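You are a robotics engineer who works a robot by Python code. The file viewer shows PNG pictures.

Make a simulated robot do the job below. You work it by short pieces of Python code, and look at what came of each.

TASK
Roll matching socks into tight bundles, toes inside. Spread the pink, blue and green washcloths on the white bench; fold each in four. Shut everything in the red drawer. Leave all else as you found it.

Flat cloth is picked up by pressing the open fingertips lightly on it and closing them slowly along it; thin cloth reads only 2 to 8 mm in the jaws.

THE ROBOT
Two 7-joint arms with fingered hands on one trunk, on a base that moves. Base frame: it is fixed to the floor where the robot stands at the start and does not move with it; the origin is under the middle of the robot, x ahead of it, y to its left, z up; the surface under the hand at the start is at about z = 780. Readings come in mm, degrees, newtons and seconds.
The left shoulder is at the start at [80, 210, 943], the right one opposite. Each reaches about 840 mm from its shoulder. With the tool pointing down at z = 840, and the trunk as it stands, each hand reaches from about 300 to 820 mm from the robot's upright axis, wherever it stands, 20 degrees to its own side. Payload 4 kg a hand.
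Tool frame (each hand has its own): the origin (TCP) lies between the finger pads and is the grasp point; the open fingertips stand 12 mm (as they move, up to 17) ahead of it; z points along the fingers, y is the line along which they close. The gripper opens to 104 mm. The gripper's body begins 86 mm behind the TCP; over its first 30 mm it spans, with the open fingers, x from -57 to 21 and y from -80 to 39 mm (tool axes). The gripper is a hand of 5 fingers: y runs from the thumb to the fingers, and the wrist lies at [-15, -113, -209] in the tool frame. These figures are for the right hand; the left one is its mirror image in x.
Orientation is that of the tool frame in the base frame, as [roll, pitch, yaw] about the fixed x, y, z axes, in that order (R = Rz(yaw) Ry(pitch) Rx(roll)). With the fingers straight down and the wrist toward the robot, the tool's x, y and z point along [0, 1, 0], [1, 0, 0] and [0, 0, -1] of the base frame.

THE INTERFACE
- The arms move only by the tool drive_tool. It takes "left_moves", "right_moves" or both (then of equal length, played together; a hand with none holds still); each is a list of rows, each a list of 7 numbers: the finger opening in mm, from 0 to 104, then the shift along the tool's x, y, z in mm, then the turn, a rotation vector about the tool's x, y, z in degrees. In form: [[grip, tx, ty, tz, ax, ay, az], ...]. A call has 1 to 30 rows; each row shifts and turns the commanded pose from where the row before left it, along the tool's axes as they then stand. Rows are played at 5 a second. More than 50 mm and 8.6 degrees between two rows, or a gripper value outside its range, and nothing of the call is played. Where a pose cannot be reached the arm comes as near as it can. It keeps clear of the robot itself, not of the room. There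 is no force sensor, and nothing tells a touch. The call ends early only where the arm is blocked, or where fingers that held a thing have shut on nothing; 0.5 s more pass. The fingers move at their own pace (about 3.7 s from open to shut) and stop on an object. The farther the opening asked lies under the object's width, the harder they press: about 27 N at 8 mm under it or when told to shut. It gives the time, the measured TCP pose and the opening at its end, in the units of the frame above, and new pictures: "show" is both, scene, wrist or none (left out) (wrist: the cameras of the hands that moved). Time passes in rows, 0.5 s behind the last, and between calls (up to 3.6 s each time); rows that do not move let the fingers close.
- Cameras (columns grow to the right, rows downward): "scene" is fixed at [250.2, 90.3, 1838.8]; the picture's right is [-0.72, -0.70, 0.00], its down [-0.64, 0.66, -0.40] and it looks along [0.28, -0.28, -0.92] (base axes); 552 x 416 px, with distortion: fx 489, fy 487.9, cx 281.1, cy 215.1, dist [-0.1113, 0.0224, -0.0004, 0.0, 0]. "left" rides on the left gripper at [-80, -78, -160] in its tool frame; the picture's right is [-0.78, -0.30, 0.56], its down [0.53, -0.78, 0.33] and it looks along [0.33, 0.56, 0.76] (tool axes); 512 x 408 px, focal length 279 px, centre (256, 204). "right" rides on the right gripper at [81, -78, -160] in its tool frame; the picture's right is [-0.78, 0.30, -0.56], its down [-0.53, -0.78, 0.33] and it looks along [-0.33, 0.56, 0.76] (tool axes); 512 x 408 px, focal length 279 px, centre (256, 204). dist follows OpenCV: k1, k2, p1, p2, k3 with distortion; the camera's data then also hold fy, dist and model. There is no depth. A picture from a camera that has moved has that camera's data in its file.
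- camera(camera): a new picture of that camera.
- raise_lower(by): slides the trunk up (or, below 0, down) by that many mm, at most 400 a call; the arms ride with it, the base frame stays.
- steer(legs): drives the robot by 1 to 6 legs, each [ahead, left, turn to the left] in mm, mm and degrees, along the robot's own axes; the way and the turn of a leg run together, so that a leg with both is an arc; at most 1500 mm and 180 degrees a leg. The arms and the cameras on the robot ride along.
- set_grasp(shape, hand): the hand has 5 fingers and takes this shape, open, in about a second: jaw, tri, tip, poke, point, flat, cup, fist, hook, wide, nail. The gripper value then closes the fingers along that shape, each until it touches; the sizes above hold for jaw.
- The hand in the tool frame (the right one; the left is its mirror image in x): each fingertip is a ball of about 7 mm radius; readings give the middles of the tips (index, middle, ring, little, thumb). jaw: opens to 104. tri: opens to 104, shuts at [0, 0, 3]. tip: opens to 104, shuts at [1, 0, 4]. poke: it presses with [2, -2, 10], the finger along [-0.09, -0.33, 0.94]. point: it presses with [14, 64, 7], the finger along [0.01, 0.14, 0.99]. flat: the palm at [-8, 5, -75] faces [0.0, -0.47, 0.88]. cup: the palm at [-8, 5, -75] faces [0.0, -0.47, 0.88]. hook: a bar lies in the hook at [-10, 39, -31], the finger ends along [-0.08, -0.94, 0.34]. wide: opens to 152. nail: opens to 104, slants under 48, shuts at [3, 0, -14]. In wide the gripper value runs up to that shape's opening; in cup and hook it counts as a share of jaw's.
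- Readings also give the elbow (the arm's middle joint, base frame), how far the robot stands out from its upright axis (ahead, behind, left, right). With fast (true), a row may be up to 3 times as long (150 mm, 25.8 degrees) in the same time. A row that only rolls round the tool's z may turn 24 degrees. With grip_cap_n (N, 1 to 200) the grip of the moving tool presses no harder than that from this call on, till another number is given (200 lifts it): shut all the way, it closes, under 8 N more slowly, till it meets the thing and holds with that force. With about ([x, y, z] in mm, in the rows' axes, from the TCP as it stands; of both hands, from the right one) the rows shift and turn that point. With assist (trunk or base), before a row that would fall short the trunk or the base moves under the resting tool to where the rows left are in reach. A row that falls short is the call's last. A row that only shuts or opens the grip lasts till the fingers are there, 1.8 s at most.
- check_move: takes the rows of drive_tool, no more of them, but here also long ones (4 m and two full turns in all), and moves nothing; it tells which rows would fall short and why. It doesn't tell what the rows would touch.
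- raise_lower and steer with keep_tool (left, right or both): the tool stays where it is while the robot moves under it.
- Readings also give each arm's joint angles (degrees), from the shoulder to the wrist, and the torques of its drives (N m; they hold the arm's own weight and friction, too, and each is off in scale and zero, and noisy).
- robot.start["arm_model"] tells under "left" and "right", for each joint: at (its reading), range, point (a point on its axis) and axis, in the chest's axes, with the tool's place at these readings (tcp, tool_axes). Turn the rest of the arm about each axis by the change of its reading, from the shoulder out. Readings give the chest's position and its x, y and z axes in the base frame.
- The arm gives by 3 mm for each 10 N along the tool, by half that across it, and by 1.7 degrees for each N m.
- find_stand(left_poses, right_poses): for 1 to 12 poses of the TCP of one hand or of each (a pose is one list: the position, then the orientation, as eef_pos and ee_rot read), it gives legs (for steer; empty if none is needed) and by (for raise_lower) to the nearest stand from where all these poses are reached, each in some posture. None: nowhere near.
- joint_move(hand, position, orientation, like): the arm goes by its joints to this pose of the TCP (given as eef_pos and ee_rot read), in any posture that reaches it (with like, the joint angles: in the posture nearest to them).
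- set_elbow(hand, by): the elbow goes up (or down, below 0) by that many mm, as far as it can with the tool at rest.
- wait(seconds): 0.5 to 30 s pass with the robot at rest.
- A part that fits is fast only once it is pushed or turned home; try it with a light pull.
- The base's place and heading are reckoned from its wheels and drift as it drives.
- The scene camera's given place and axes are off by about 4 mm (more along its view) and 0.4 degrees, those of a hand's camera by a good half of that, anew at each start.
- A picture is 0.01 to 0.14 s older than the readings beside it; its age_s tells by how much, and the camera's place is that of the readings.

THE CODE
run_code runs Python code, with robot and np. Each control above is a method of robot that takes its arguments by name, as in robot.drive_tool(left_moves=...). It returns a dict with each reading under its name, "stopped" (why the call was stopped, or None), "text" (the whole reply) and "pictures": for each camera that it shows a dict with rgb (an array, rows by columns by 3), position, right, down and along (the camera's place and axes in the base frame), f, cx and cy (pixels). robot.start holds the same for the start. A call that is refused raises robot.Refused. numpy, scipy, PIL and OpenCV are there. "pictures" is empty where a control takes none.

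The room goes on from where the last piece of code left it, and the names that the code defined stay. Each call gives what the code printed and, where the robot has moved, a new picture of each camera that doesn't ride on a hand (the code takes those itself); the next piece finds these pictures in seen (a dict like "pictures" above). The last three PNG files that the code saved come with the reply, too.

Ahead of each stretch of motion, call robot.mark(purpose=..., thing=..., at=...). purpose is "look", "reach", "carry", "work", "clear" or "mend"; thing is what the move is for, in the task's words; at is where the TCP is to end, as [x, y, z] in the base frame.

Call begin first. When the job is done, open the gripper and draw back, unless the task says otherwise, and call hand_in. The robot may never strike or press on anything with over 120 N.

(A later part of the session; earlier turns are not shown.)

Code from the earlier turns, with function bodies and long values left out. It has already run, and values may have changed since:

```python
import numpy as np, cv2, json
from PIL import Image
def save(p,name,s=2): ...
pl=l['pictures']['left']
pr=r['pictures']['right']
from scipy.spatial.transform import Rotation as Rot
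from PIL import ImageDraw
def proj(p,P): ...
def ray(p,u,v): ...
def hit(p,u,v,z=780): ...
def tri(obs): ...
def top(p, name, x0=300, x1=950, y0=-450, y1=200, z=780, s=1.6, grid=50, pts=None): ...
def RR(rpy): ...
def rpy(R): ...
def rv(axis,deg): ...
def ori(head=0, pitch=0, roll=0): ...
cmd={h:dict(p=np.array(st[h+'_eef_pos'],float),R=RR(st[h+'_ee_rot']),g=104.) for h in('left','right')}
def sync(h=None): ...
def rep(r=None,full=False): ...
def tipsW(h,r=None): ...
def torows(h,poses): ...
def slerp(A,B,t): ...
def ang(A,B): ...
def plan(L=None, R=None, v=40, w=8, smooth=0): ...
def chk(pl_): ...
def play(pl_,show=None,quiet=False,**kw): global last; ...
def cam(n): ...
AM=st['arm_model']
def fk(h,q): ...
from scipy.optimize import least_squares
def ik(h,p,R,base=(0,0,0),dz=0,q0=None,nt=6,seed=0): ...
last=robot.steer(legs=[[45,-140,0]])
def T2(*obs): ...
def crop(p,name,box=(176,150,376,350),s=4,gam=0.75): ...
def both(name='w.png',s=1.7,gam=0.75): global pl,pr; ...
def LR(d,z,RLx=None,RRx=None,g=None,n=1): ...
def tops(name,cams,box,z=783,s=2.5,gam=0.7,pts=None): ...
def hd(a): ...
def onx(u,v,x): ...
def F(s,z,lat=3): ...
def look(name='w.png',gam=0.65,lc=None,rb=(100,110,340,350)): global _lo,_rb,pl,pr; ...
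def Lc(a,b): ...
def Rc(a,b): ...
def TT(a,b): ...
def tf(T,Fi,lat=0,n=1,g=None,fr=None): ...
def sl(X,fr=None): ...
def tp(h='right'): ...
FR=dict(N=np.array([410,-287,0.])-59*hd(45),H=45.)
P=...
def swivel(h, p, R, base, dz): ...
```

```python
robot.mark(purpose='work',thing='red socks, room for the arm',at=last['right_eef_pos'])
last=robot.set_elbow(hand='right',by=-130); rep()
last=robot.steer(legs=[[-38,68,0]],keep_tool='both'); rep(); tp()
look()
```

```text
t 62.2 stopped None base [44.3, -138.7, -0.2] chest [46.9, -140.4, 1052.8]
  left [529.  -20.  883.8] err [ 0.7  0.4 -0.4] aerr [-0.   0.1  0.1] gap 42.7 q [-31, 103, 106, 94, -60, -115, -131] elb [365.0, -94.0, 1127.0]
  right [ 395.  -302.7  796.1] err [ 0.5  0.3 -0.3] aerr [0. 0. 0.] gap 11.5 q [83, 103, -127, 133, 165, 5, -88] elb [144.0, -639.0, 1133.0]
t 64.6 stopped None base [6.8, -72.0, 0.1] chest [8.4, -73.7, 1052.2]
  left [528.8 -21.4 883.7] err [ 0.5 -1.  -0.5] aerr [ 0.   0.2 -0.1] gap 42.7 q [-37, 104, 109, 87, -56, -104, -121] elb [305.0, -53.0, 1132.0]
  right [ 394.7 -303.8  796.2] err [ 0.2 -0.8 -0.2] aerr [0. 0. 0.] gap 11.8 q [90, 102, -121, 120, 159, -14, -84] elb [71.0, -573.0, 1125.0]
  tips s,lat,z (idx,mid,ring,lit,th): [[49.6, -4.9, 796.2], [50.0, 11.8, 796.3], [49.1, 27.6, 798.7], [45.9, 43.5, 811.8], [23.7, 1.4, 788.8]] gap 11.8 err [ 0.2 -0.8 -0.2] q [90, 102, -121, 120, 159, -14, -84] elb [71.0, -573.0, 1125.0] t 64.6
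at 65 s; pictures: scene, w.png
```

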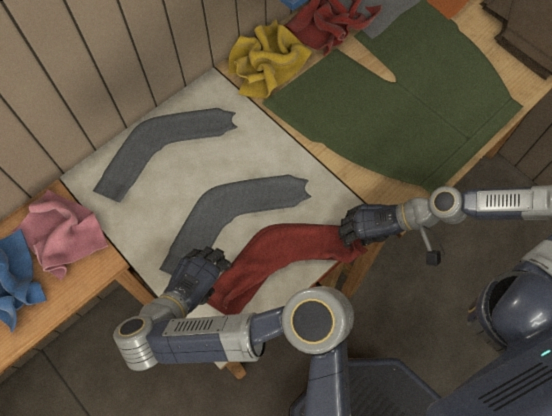

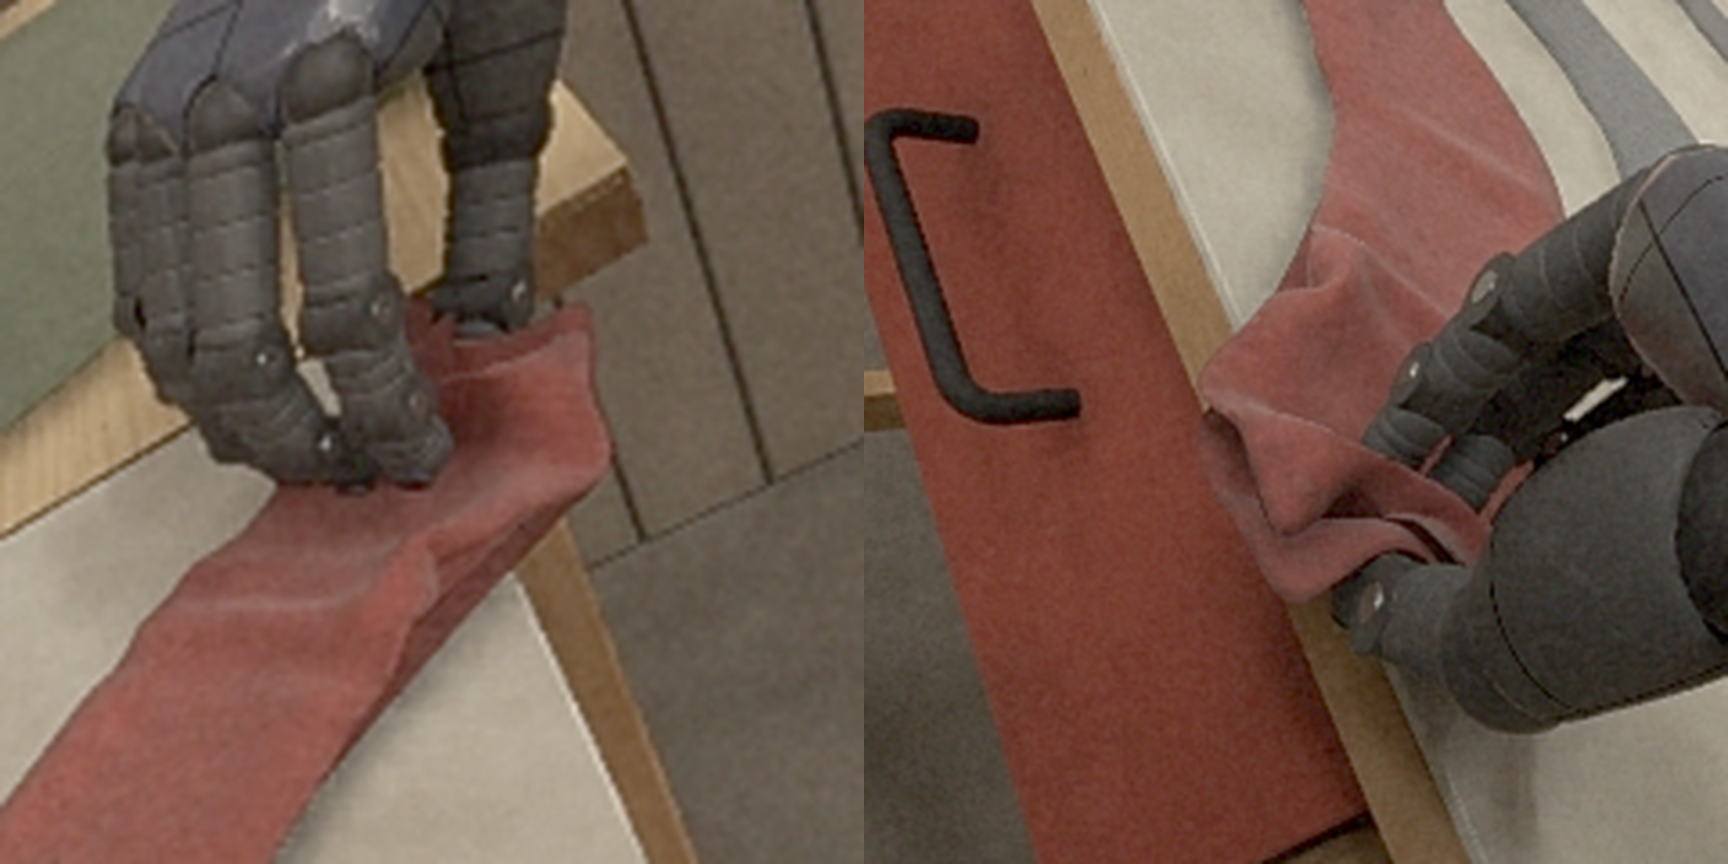

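```python
def ok(pl_):
    n=len(next(iter(pl_.values()))); step=int(np.ceil(n/30))
    kw={h+'_moves':torows(h,pl_[h] if step==1 else pl_[h][step-1::step][:29]+[pl_[h][-1]]) for h in pl_}
    t=robot.check_move(**kw)['text']
    good='every row is in reach' in t
    if not good: print(t)
    return good
def go(pl_,**kw):
    if not ok(pl_): raise RuntimeError('not in reach')
    r=play(pl_,quiet=True,**kw)
    for h in pl_: tp(h)
    return r
P=plan(R=[tf((30,787.5),(52,793),0,1,g=8),tf((35,787.5),(51,793),0,1,g=4),tf((36,788),(50,793),0,3,g=0)])
test=plan(R=[tf((36,788),(50,793),0,3,g=0),tf((70,812),(80,798),0,g=0)]); print(ok(test))
go(P); look()
```

```text
True
  tips s,lat,z (idx,mid,ring,lit,th): [[47.0, -6.4, 793.3], [44.3, 8.7, 793.8], [44.4, 25.6, 794.0], [41.2, 40.1, 807.1], [31.4, -5.5, 787.5]] gap 4.6 err [-3.3 -1.  -0.7] q [98, 88, -118, 119, 145, -19, -80] elb [25.0, -576.0, 1051.0] t 66.0
at 66 s; pictures: scene, w.png
```

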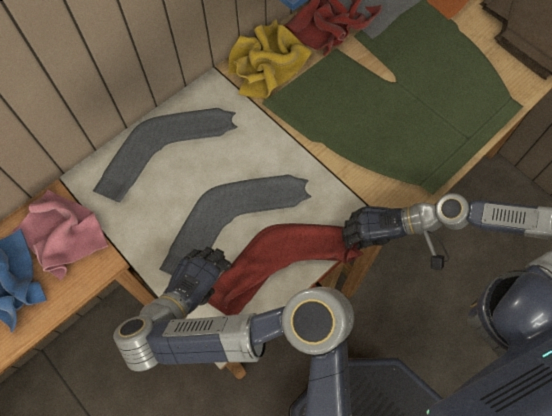

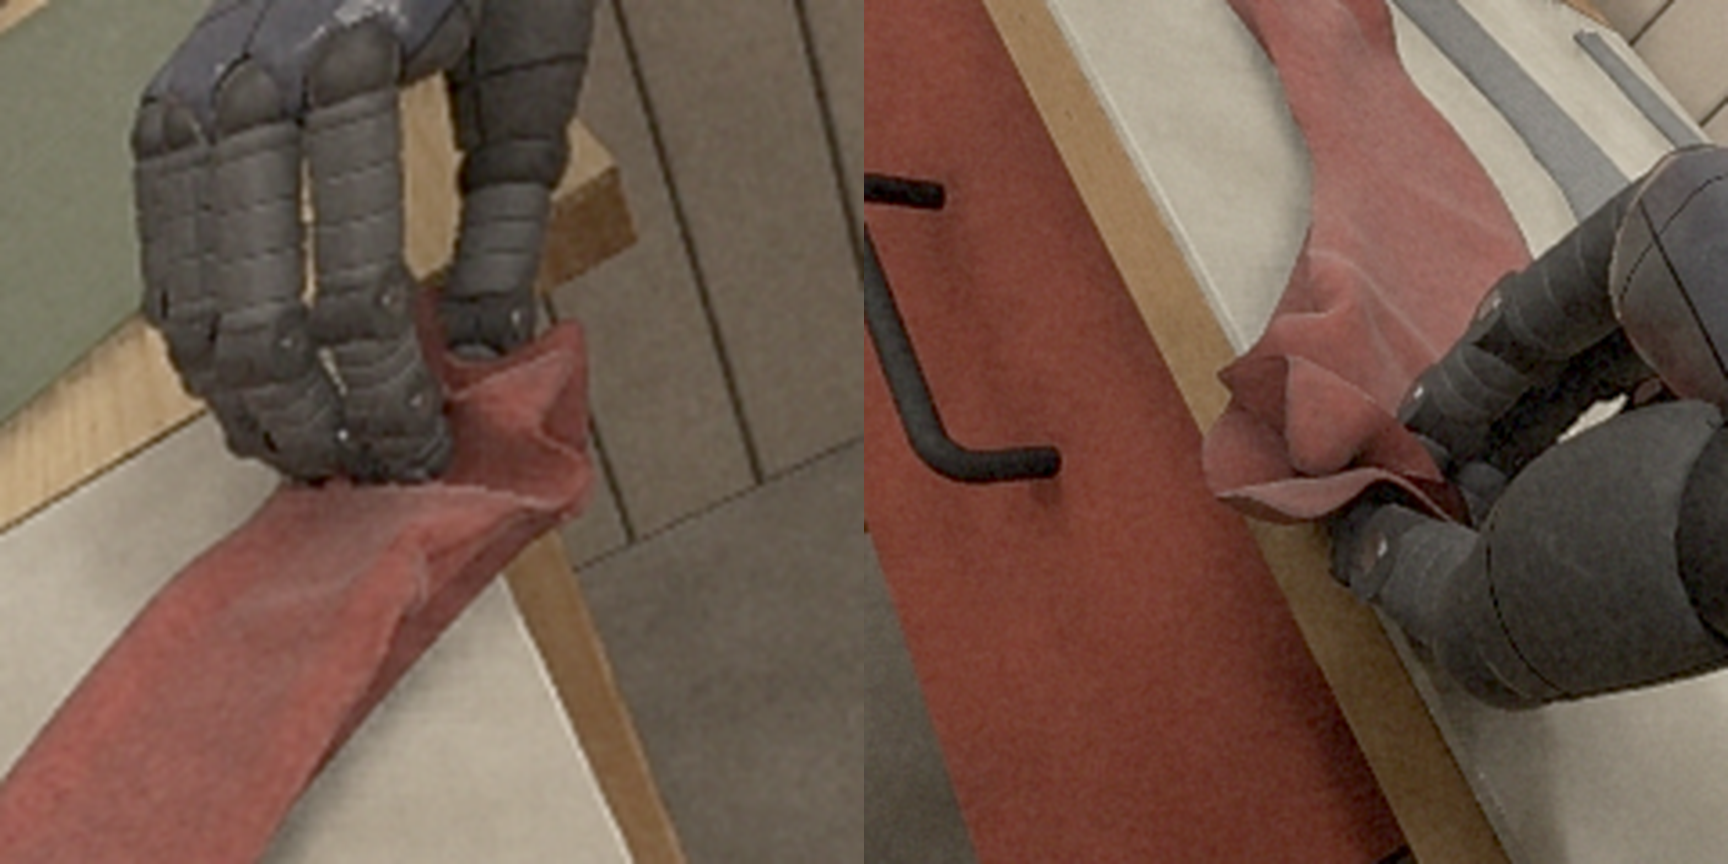

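```python
def PP(s,z,pit,g=0,lat=0,n=1,fr=None):
    fr=fr or FR
    return (fr['N']+s*hd(fr['H'])+lat*hd(fr['H']-90)+[0,0,z],ori(fr['H'],pit),g,n)
print(sl(cmd['right']['p']))
robot.mark(purpose='work',thing='red socks, first turn of the roll',at=PP(105,803,0)[0].tolist())
P=plan(R=[PP(44,801,18),PP(50,810,8),PP(61,818,-6),PP(76,821,-20),PP(91,818,-34),PP(102,811,-44),PP(107,805,-48)])
go(P); look()
```

```text
[ 41.6   0.  793.5]
right hand would fall short: row 6 (row 6: the arm would meet the robot's body; short by 7.0 mm and 6.0 degrees; another posture of the arm reaches the last pose; with assist the robot looks for a place from which the rows are in reach)
right fingertips at the last pose, as now bent (base frame): [[444.0, -248.0, 797.0], [454.0, -260.0, 800.0], [465.0, -271.0, 801.0], [483.0, -273.0, 808.0], [437.0, -255.0, 809.0]]
Traceback (most recent call last):
  File "code33", line 8, in <module>
    go(P); look()
    ~~^^^
  File "code32", line 10, in go
    if not ok(pl_): raise RuntimeError('not in reach')
                    ^^^^^^^^^^^^^^^^^^^^^^^^^^^^^^^^^^
RuntimeError: not in reach
at 66 s; pictures: scene
```

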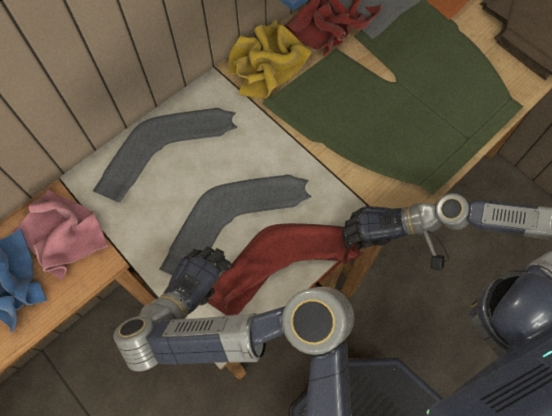

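```python
way=[PP(44,801,18),PP(50,810,8),PP(61,818,-6),PP(76,821,-20),PP(91,818,-34),PP(102,811,-44),PP(107,805,-48)]
for w_ in (8,6,4.5):
    P=plan(R=way,w=w_); print(w_,len(P['right']),ok(P))
way2=[PP(46,803,20),PP(54,812,12),PP(64,818,4),PP(74,821,-4),PP(84,821,-12),PP(92,818,-20),PP(98,815,-28),PP(102,812,-36),PP(105,808,-43),PP(107,805,-48)]
P=plan(R=way2,w=8.4); print(len(P['right']),ok(P))
```

```text
right hand would fall short: row 6 (row 6: the arm would meet the robot's body; short by 7.0 mm and 6.0 degrees; another posture of the arm reaches the last pose; with assist the robot looks for a place from which the rows are in reach)
right fingertips at the last pose, as now bent (base frame): [[445.0, -250.0, 798.0], [453.0, -260.0, 802.0], [464.0, -271.0, 802.0], [483.0, -274.0, 809.0], [437.0, -255.0, 809.0]]
8 12 False
6 16 True
right hand would fall short: row 10 (row 10: the arm would meet the robot's body; short by 3.0 mm and 3.0 degrees; another posture of the arm reaches the last pose; with assist the robot looks for a place from which the rows are in reach)
right fingertips at the last pose, as now bent (base frame): [[446.0, -250.0, 798.0], [453.0, -260.0, 802.0], [464.0, -271.0, 802.0], [483.0, -274.0, 809.0], [437.0, -255.0, 809.0]]
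4.5 21 False
right hand would fall short: row 5 (row 5: the arm would meet the robot's body; short by 9.0 mm and 7.0 degrees; another posture of the arm reaches the last pose; with assist the robot looks for a place from which the rows are in reach)
right fingertips at the last pose, as now bent (base frame): [[445.0, -251.0, 797.0], [453.0, -260.0, 802.0], [464.0, -271.0, 802.0], [483.0, -274.0, 809.0], [437.0, -255.0, 809.0]]
10 False
at 67 s; pictures: scene
```

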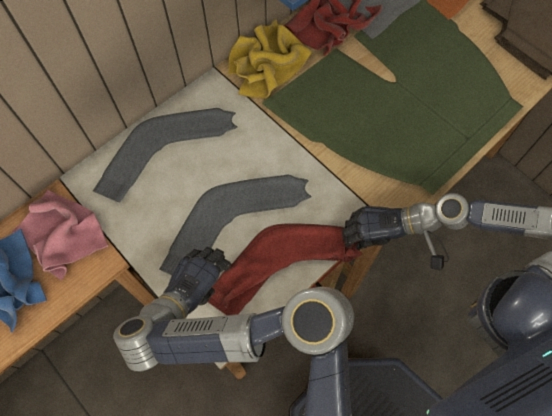

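```python
last=robot.set_elbow(hand='right',by=-110); tp()
P=plan(R=way,w=7)
go(P); look()
```

```text
tips s,lat,z (idx,mid,ring,lit,th): [[47.7, -3.4, 793.3], [42.1, 9.5, 792.1], [42.8, 25.9, 793.6], [39.3, 39.3, 805.9], [32.7, -6.5, 788.4]] gap 2.6 err [-3.3 -0.9 -0.8] q [107, 68, -107, 119, 107, -38, -53] elb [-13.0, -544.0, 943.0] t 67.9
  tips s,lat,z (idx,mid,ring,lit,th): [[110.2, -5.2, 795.2], [107.7, 11.6, 800.2], [108.4, 25.9, 802.4], [118.9, 42.2, 809.7], [102.0, -6.6, 808.3]] gap 1.1 err [-0.1 -0.1  0.7] q [29, 99, -105, 82, 102, -88, 5] elb [335.0, -442.0, 1103.0] t 71.0
at 71 s; pictures: scene, w.png
```

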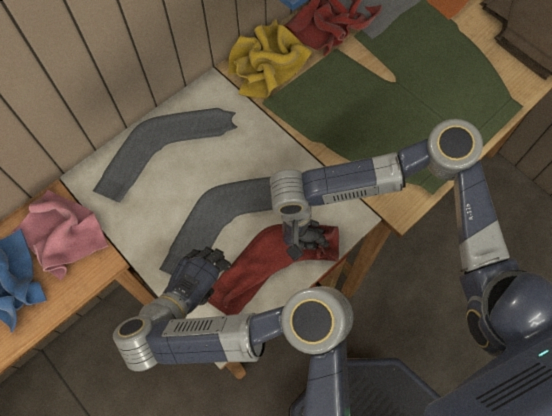

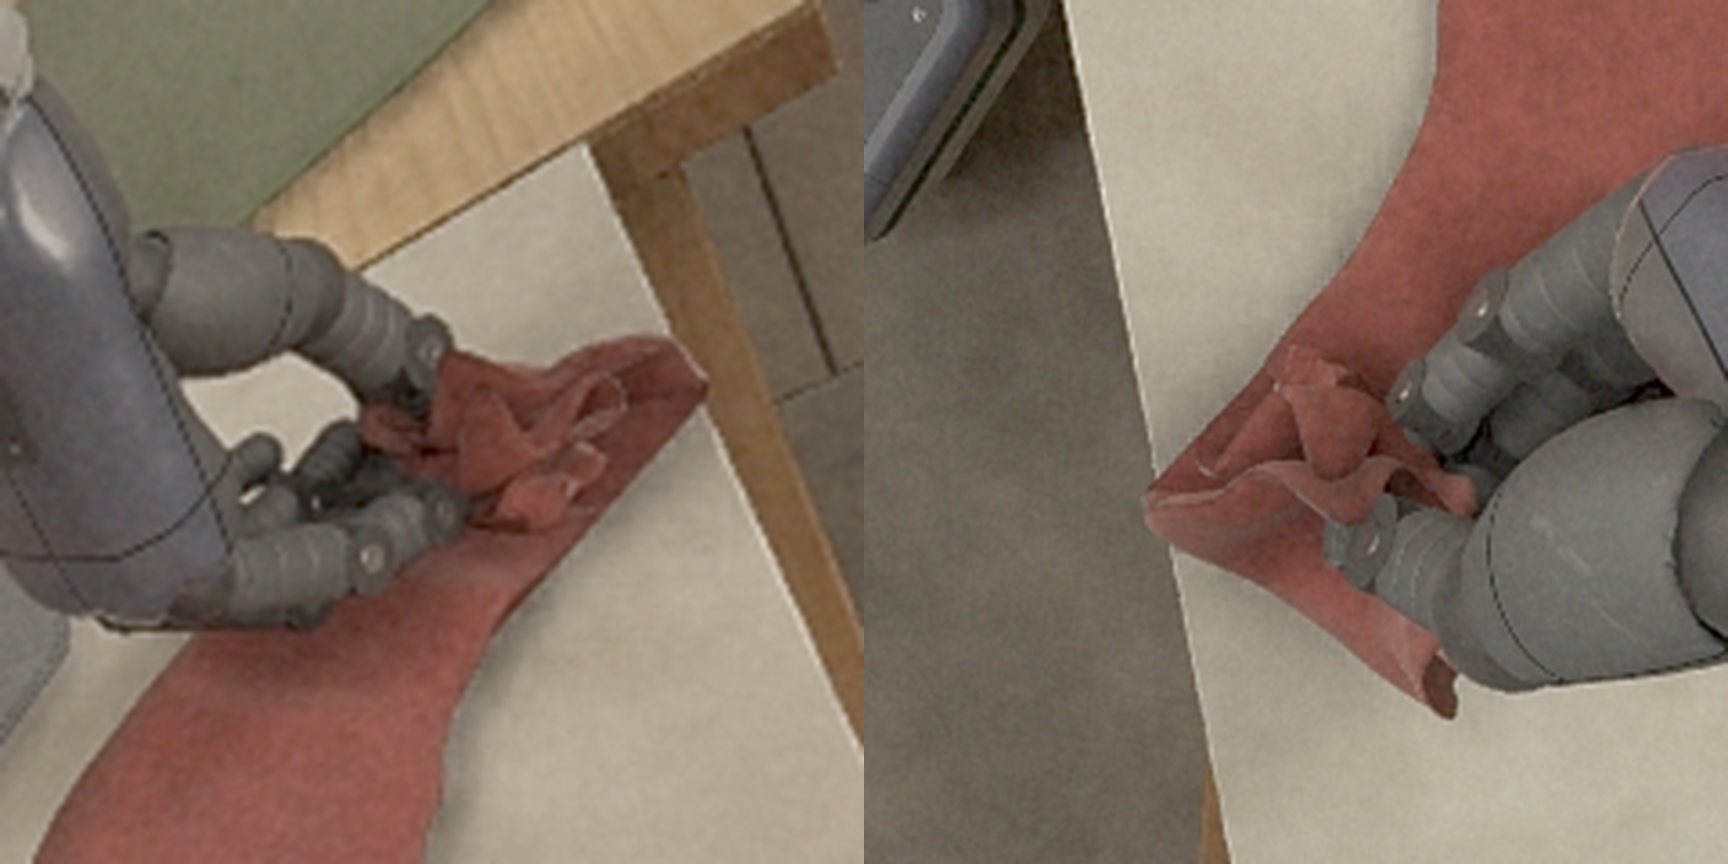

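```python
print('near corner',TT((706,385),(1147,505)))
print('lower near tip',TT((443,350),(1355,520)))
print('upper near tip',TT((470,490),(1340,475)))
for n,b in [('far corner',(1452,717)),('mid rear',(1290,603)),('near rear',(1170,545))]:
    print(n,[sl(hit(pr,*Rc(*b),z)) for z in (783,788)])
def topf(name,cams,s0,s1,l0=-80,l1=80,z=785,sc_=4,gam=0.65,fr=None,pts=None):
    # picture: up=+s, right=+lat
    fr=fr or FR; ims=[]
    S=s1-(np.arange(int((s1-s0)*sc_))+.5)/sc_; L=l0+(np.arange(int((l1-l0)*sc_))+.5)/sc_
    SS,LL=np.meshgrid(S,L,indexing='ij'); P=fr['N']+SS[...,None]*hd(fr['H'])+LL[...,None]*hd(fr['H']-90)+[0,0,z]
    for p in cams:
        uv=proj(p,P).astype(np.float32)
        im=Image.fromarray(cv2.remap(np.clip((p['rgb']/255.)**gam*255,0,255).astype(np.uint8),uv[...,0],uv[...,1],cv2.INTER_CUBIC)); d=ImageDraw.Draw(im,'RGBA')
        for s in range(int(np.ceil(s0/20)*20),int(s1)+1,20): d.line([(0,(s1-s)*sc_),(im.width,(s1-s)*sc_)],fill=(0,255,255,60)); d.text((2,(s1-s)*sc_),str(s),fill=(255,255,0,255))
        for l in range(int(np.ceil(l0/20)*20),int(l1)+1,20): d.line([((l-l0)*sc_,0),((l-l0)*sc_,im.height)],fill=(0,255,255,60)); d.text(((l-l0)*sc_+2,2),str(l),fill=(255,255,0,255))
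        ims.append(im)
    im=Image.new('RGB',(sum(i.width for i in ims),ims[0].height))
    for k,i in enumerate(ims): im.paste(i,(k*i.width,0))
    im.save(name)
topf('a.png',[pl,pr,cam('scene')],30,230,sc_=3.6)
```

```text
near corner (array([ 394. , -248.1,  788.2]), array([ 75.2, -38.8, 788.2]), [[0.0, -0.0], [0.1, -0.0]])
lower near tip (array([ 434. , -230.9,  836. ]), array([115.6, -22.7, 836. ]), [[-0.2, 0.1], [-0.3, 0.1]])
upper near tip (array([ 437.7, -244.5,  795. ]), array([108.6, -10.5, 795. ]), [[3.8, -2.6], [6.7, -2.3]])
far corner [array([ 62.4,  51.9, 783. ]), array([ 65.4,  48.3, 788. ])]
mid rear [array([ 68.3,   0.9, 783. ]), array([ 71.1,  -1.3, 788. ])]
near rear [array([ 66.9, -28.6, 783. ]), array([ 69.7, -30. , 788. ])]
at 71 s; pictures: a.png
```

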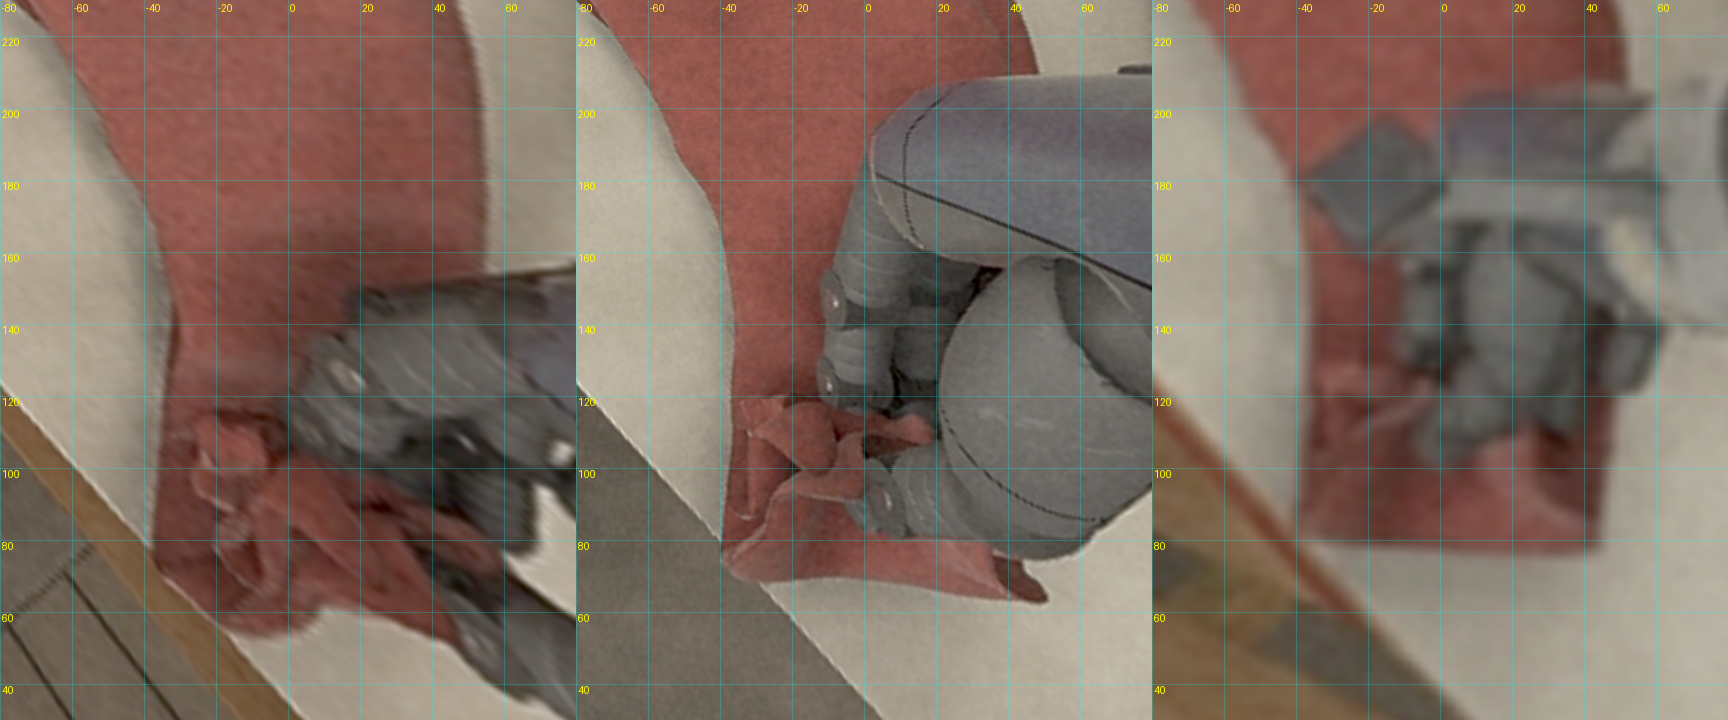

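```python
P=plan(R=[PP(105,804,-38),PP(102,801,-22),PP(100,798,-8),PP(98,795.5,2),tf((97,795),(118,796),0,2,g=8),tf((97,795),(134,801),0,4)],w=7.5)
go(P); look()
```

```text
tips s,lat,z (idx,mid,ring,lit,th): [[132.0, -5.6, 800.6], [133.0, 11.9, 800.8], [134.1, 28.0, 804.8], [132.5, 43.6, 817.3], [96.1, 1.0, 794.6]] gap 22.1 err [ 0.5 -0.9  0.1] q [77, 79, -101, 115, 81, -37, -8] elb [135.0, -574.0, 1006.0] t 74.3
at 74 s; pictures: scene, w.png
```

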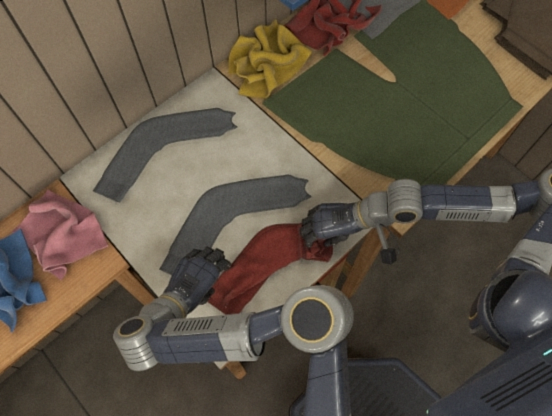

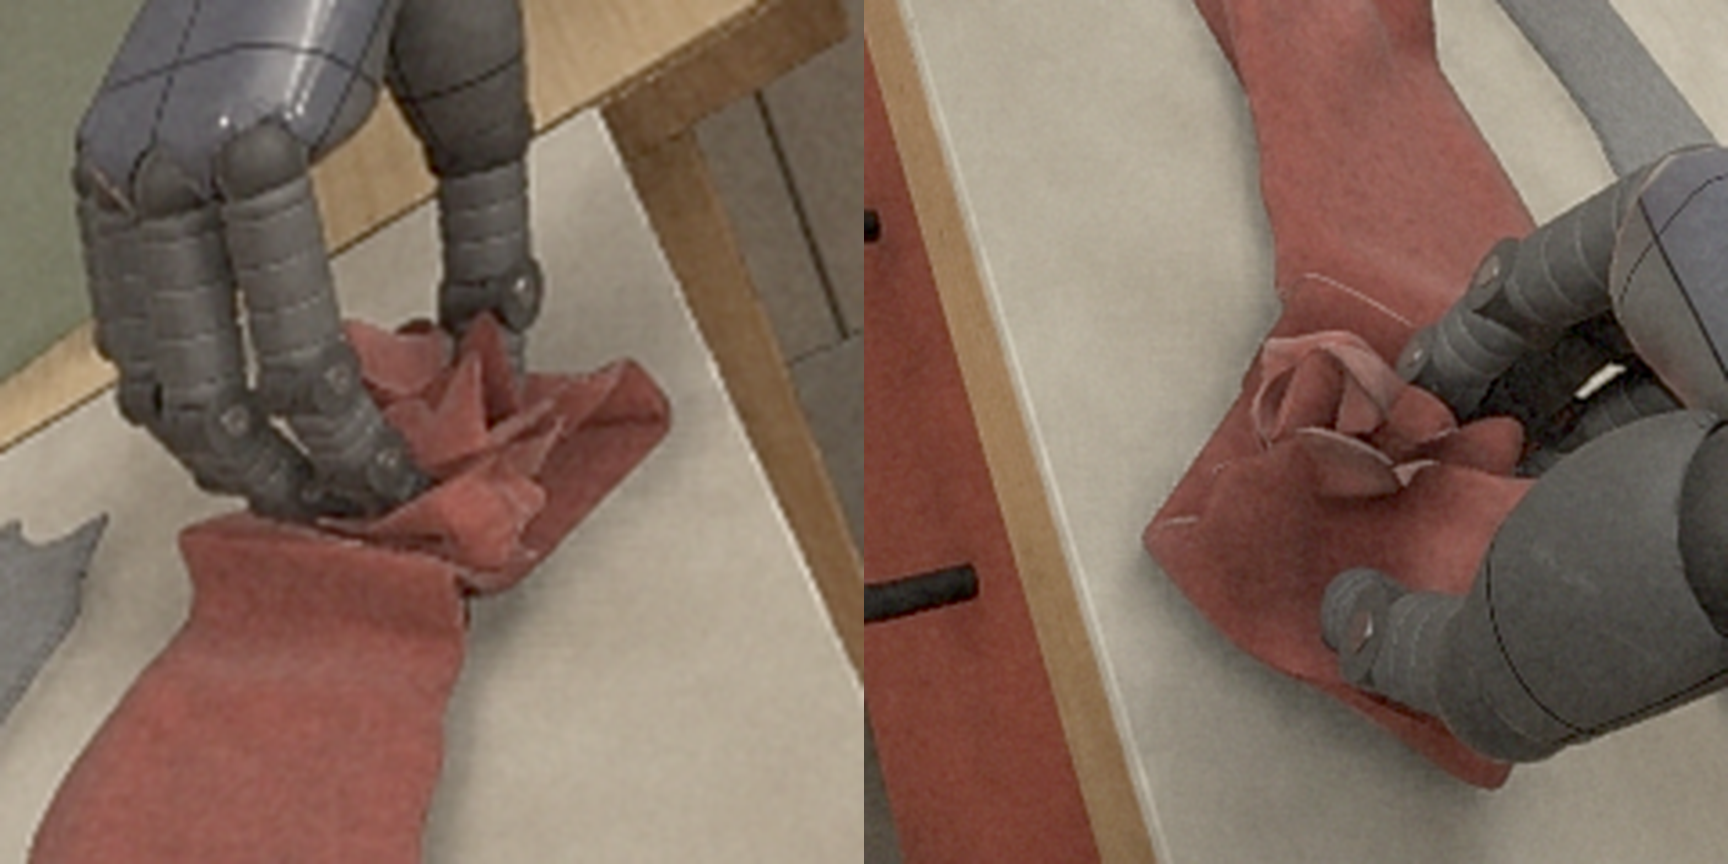

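```python
print('near corner',TT((668,415),(1145,538)))
print('lower near tip',TT((484,313),(1400,485)))
print('ruck near top',TT((455,562),(1307,272)))
topf('a.png',[pl,pr,cam('scene')],50,250,sc_=3.6)
```

```text
near corner (array([ 406.8, -233.7,  787.6]), array([ 94.5, -39.9, 787.6]), [[1.1, 0.0], [1.9, -0.1]])
lower near tip (array([ 429.8, -245.1,  825. ]), array([102.6, -15.6, 825. ]), [[0.2, 0.1], [0.4, -0.0]])
ruck near top (array([ 451.5, -194.1,  804.9]), array([154.1, -36.4, 804.9]), [[1.3, 0.3], [1.8, -0.1]])
at 74 s; pictures: a.png
```

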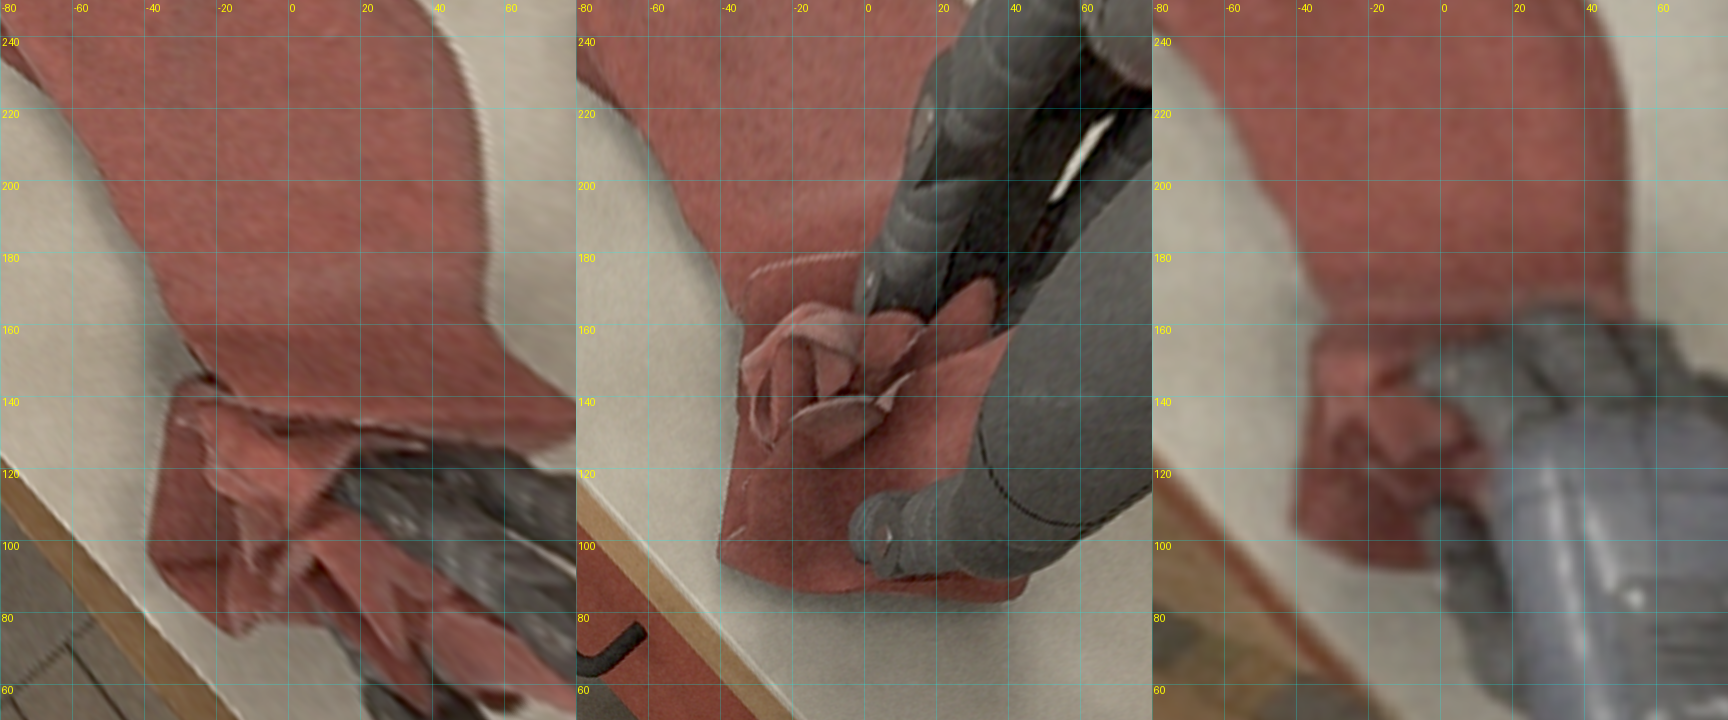

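```python
robot.mark(purpose='work',thing='red socks, second turn of the roll',at=PP(78,795,0)[0].tolist())
P=plan(R=[tf((96,792.5),(131,813),1,2),tf((96,792.5),(116,812),1,3),tf((96,792.5),(114.5,796),1,3,g=5),tf((79,793),(98,795.5),1,3,g=5),
          tf((72,803),(98,795),2,2),tf((57,800),(98,795),2,3),tf((53,787),(98,795),2,2)],w=7.5)
go(P); look()
```

```text
tips s,lat,z (idx,mid,ring,lit,th): [[96.8, -3.8, 797.3], [97.3, 12.7, 796.8], [97.2, 28.9, 801.4], [95.4, 44.9, 813.6], [52.0, 2.6, 789.9]] gap 31.8 err [-0.3 -0.6  2.5] q [85, 83, -106, 118, 91, -32, -19] elb [91.0, -581.0, 1029.0] t 80.6
at 81 s; pictures: scene, w.png
```

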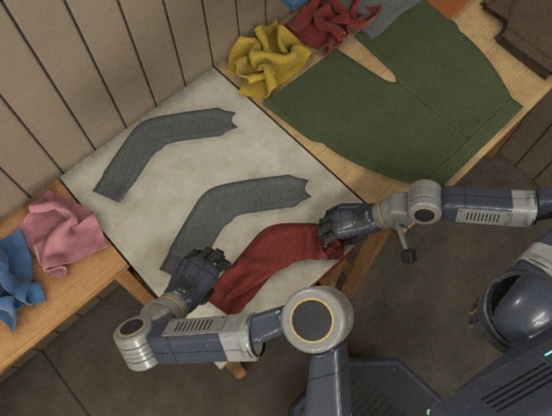

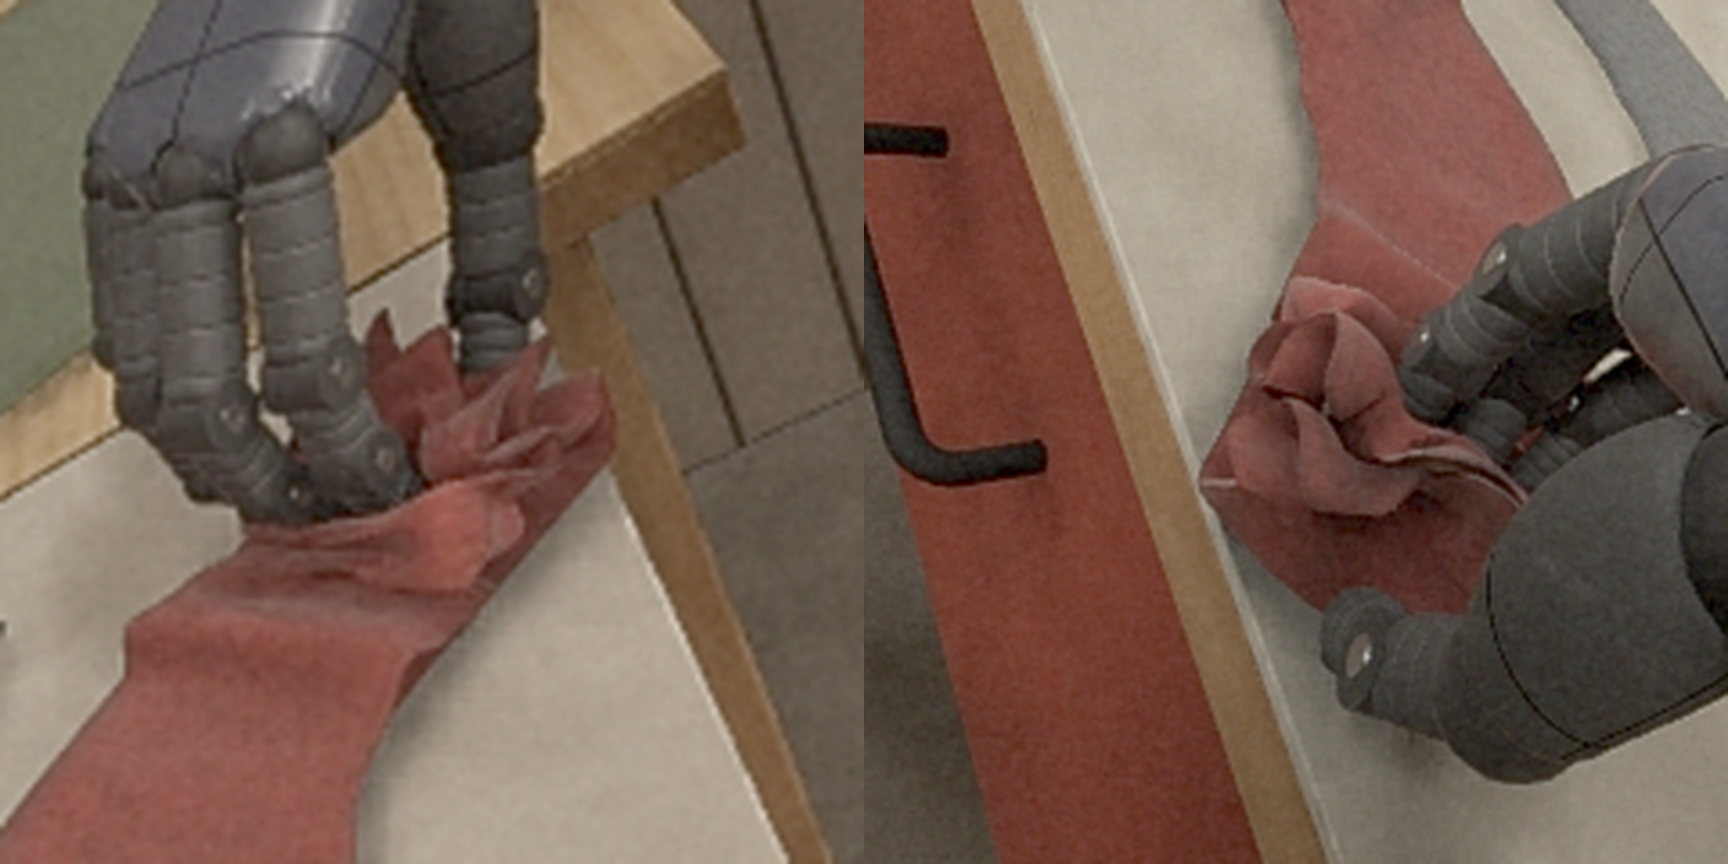

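```python
print([sl(hit(pr,*Rc(*b),787)) for b in [(1203,490),(1260,570),(1325,612)]])
P=plan(R=[tf((56,785.7),(98,796.2),2,1),tf((63,785.7),(98,796.2),2,2),tf((68,788),(98,796.2),2,1),tf((72,791.5),(98,796.2),2,1),tf((76,796),(98,796.2),2,1)],w=7.5)
go(P); look()
```

```text
[array([ 65.2, -34.9, 787. ]), array([ 56.7, -19.8, 787. ]), array([ 55.5,  -5.3, 787. ])]
  tips s,lat,z (idx,mid,ring,lit,th): [[98.6, -2.1, 797.7], [97.6, 14.1, 797.6], [96.8, 31.0, 801.3], [98.7, 44.5, 813.2], [77.4, 3.1, 796.5]] gap 7.8 err [ 0.7 -1.   0.7] q [76, 91, -103, 117, 88, -37, -6] elb [140.0, -578.0, 1062.0] t 82.5
at 83 s; pictures: scene, w.png
```

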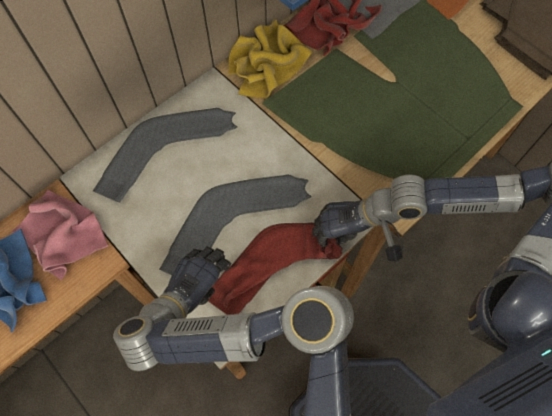

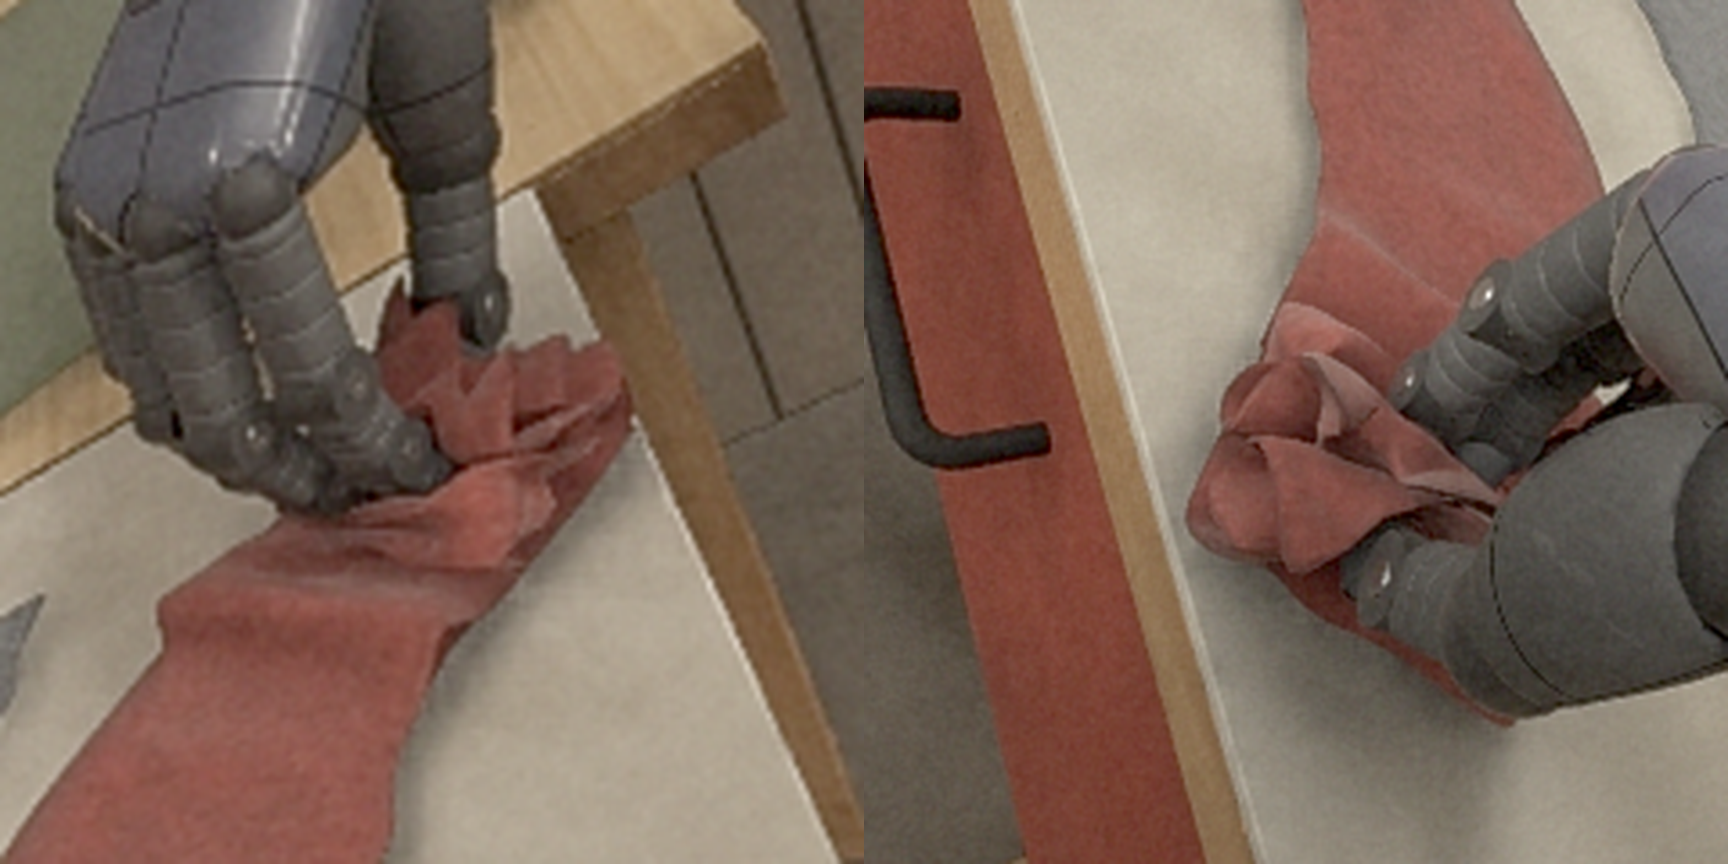

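```python
print('near corner',TT((632,405),(1190,525)))
for z in (783,788,793): print(z,[np.round(sl(hit(pr,*Rc(*b),z))) for b in [(1190,525),(1265,565),(1320,615),(1420,665),(1510,722)]])
topf('a.png',[pl,pr,cam('scene')],20,220,sc_=3.6)
crop(pr,'b.png',(170,170,310,330),7,0.55)
```

```text
near corner (array([ 394.7, -256.5,  790.7]), array([ 69.7, -32.4, 790.7]), [[0.8, -0.0], [1.4, -0.1]])
783 [array([ 73., -31., 783.]), array([ 73., -15., 783.]), array([ 70.,  -1., 783.]), array([ 70.,  24., 783.]), array([ 69.,  48., 783.])]
788 [array([ 70., -32., 788.]), array([ 71., -17., 788.]), array([ 67.,  -3., 788.]), array([ 68.,  21., 788.]), array([ 67.,  45., 788.])]
793 [array([ 68., -34., 793.]), array([ 69., -18., 793.]), array([ 65.,  -5., 793.]), array([ 66.,  18., 793.]), array([ 65.,  41., 793.])]
at 83 s; pictures: a.png, b.png
```

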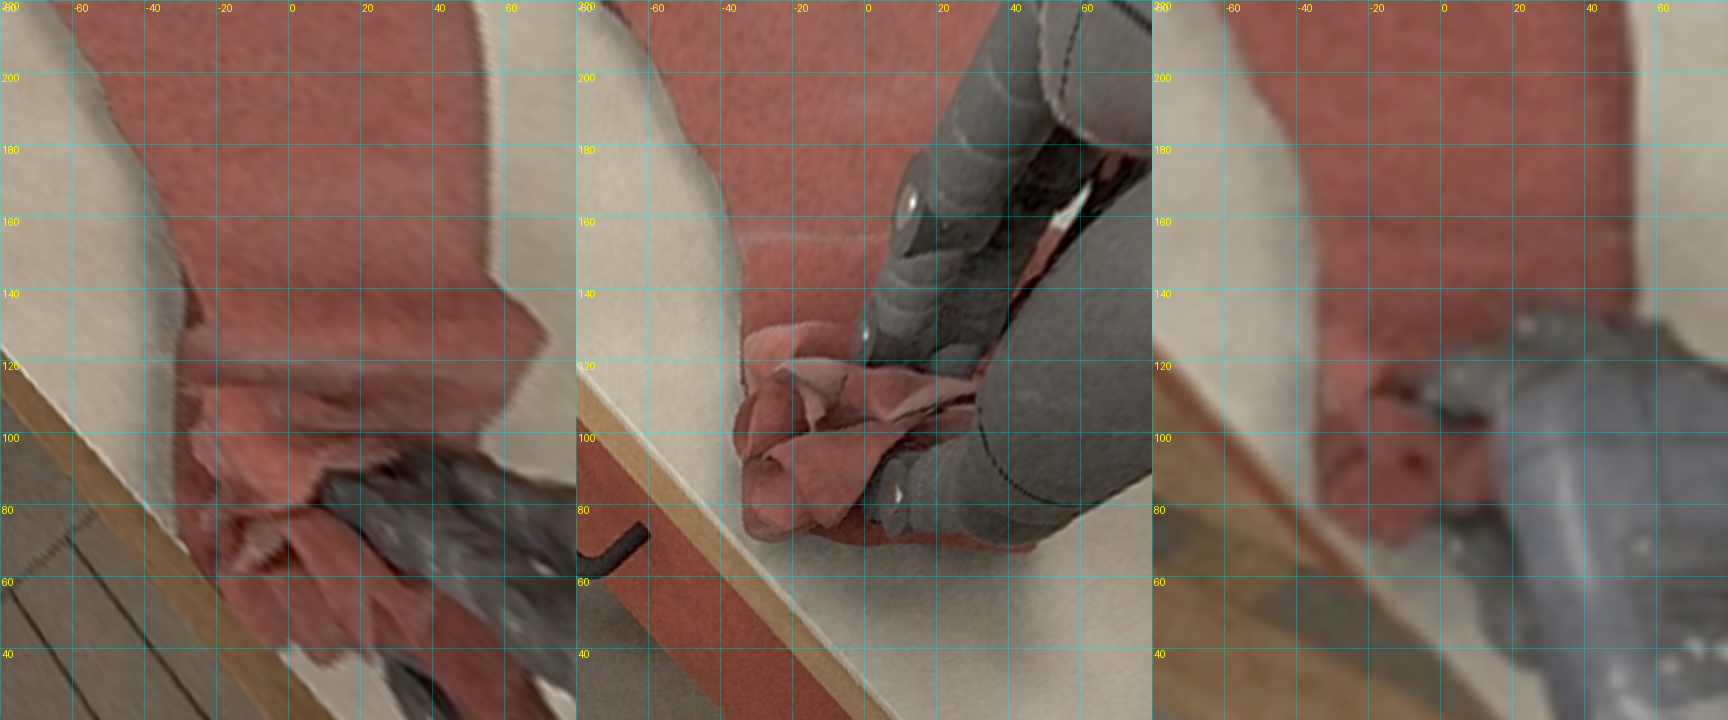

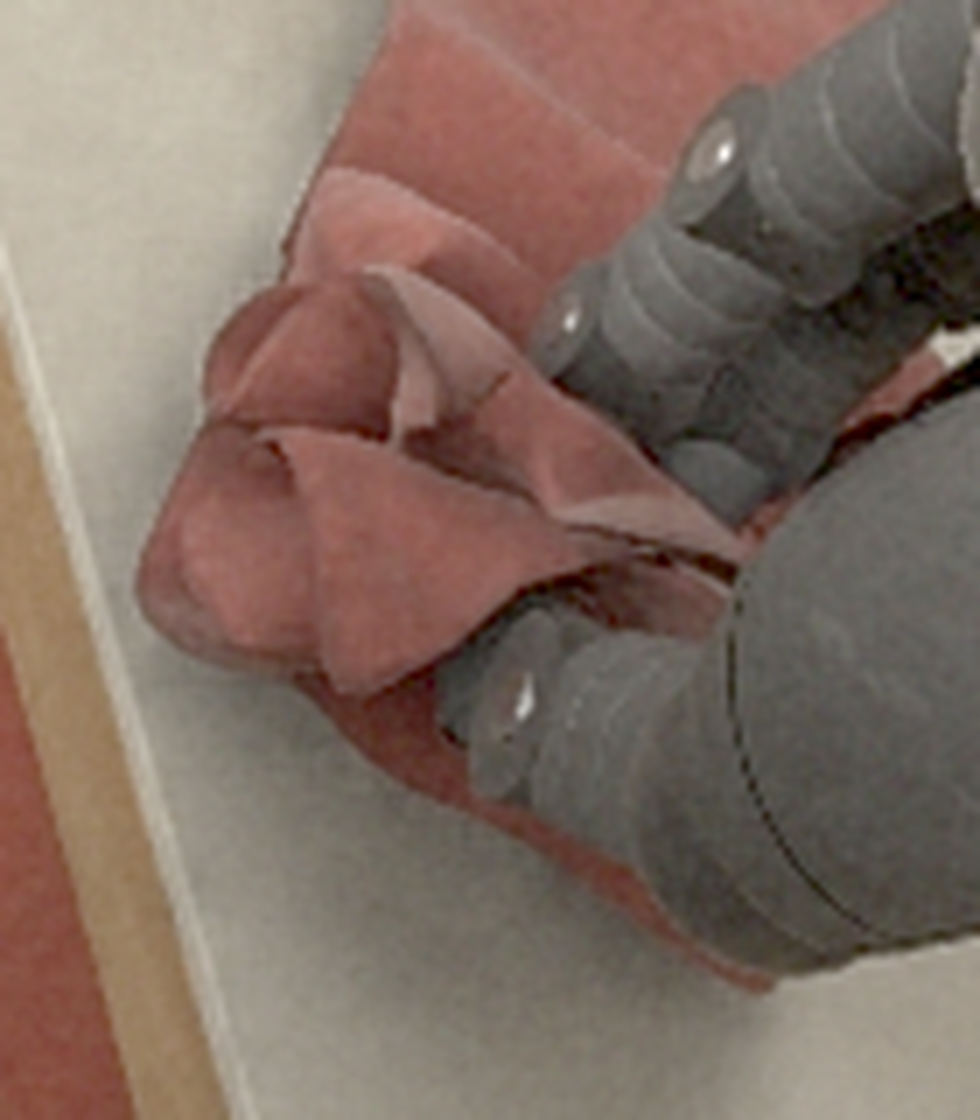

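```python
robot.mark(purpose='mend',thing='red socks, second turn of the roll',at=PP(70,797,0)[0].tolist())
P=plan(R=[tf((72,803),(98,796.2),3,1),tf((55,803),(98,796.2),3,3),tf((38,797),(98,796.2),3,3)],w=7.5)
go(P); look()
for z in (783,788,793): pass
topf('a.png',[pl,pr],20,180,sc_=5)
```

```text
tips s,lat,z (idx,mid,ring,lit,th): [[98.3, -2.3, 796.4], [99.2, 14.6, 795.6], [97.6, 31.5, 801.0], [99.8, 46.1, 812.0], [38.6, 2.7, 796.9]] gap 43.4 err [ 0.4 -0.2  0.4] q [77, 92, -102, 117, 91, -41, -7] elb [133.0, -579.0, 1070.0] t 85.3
at 85 s; pictures: scene, w.png, a.png
```

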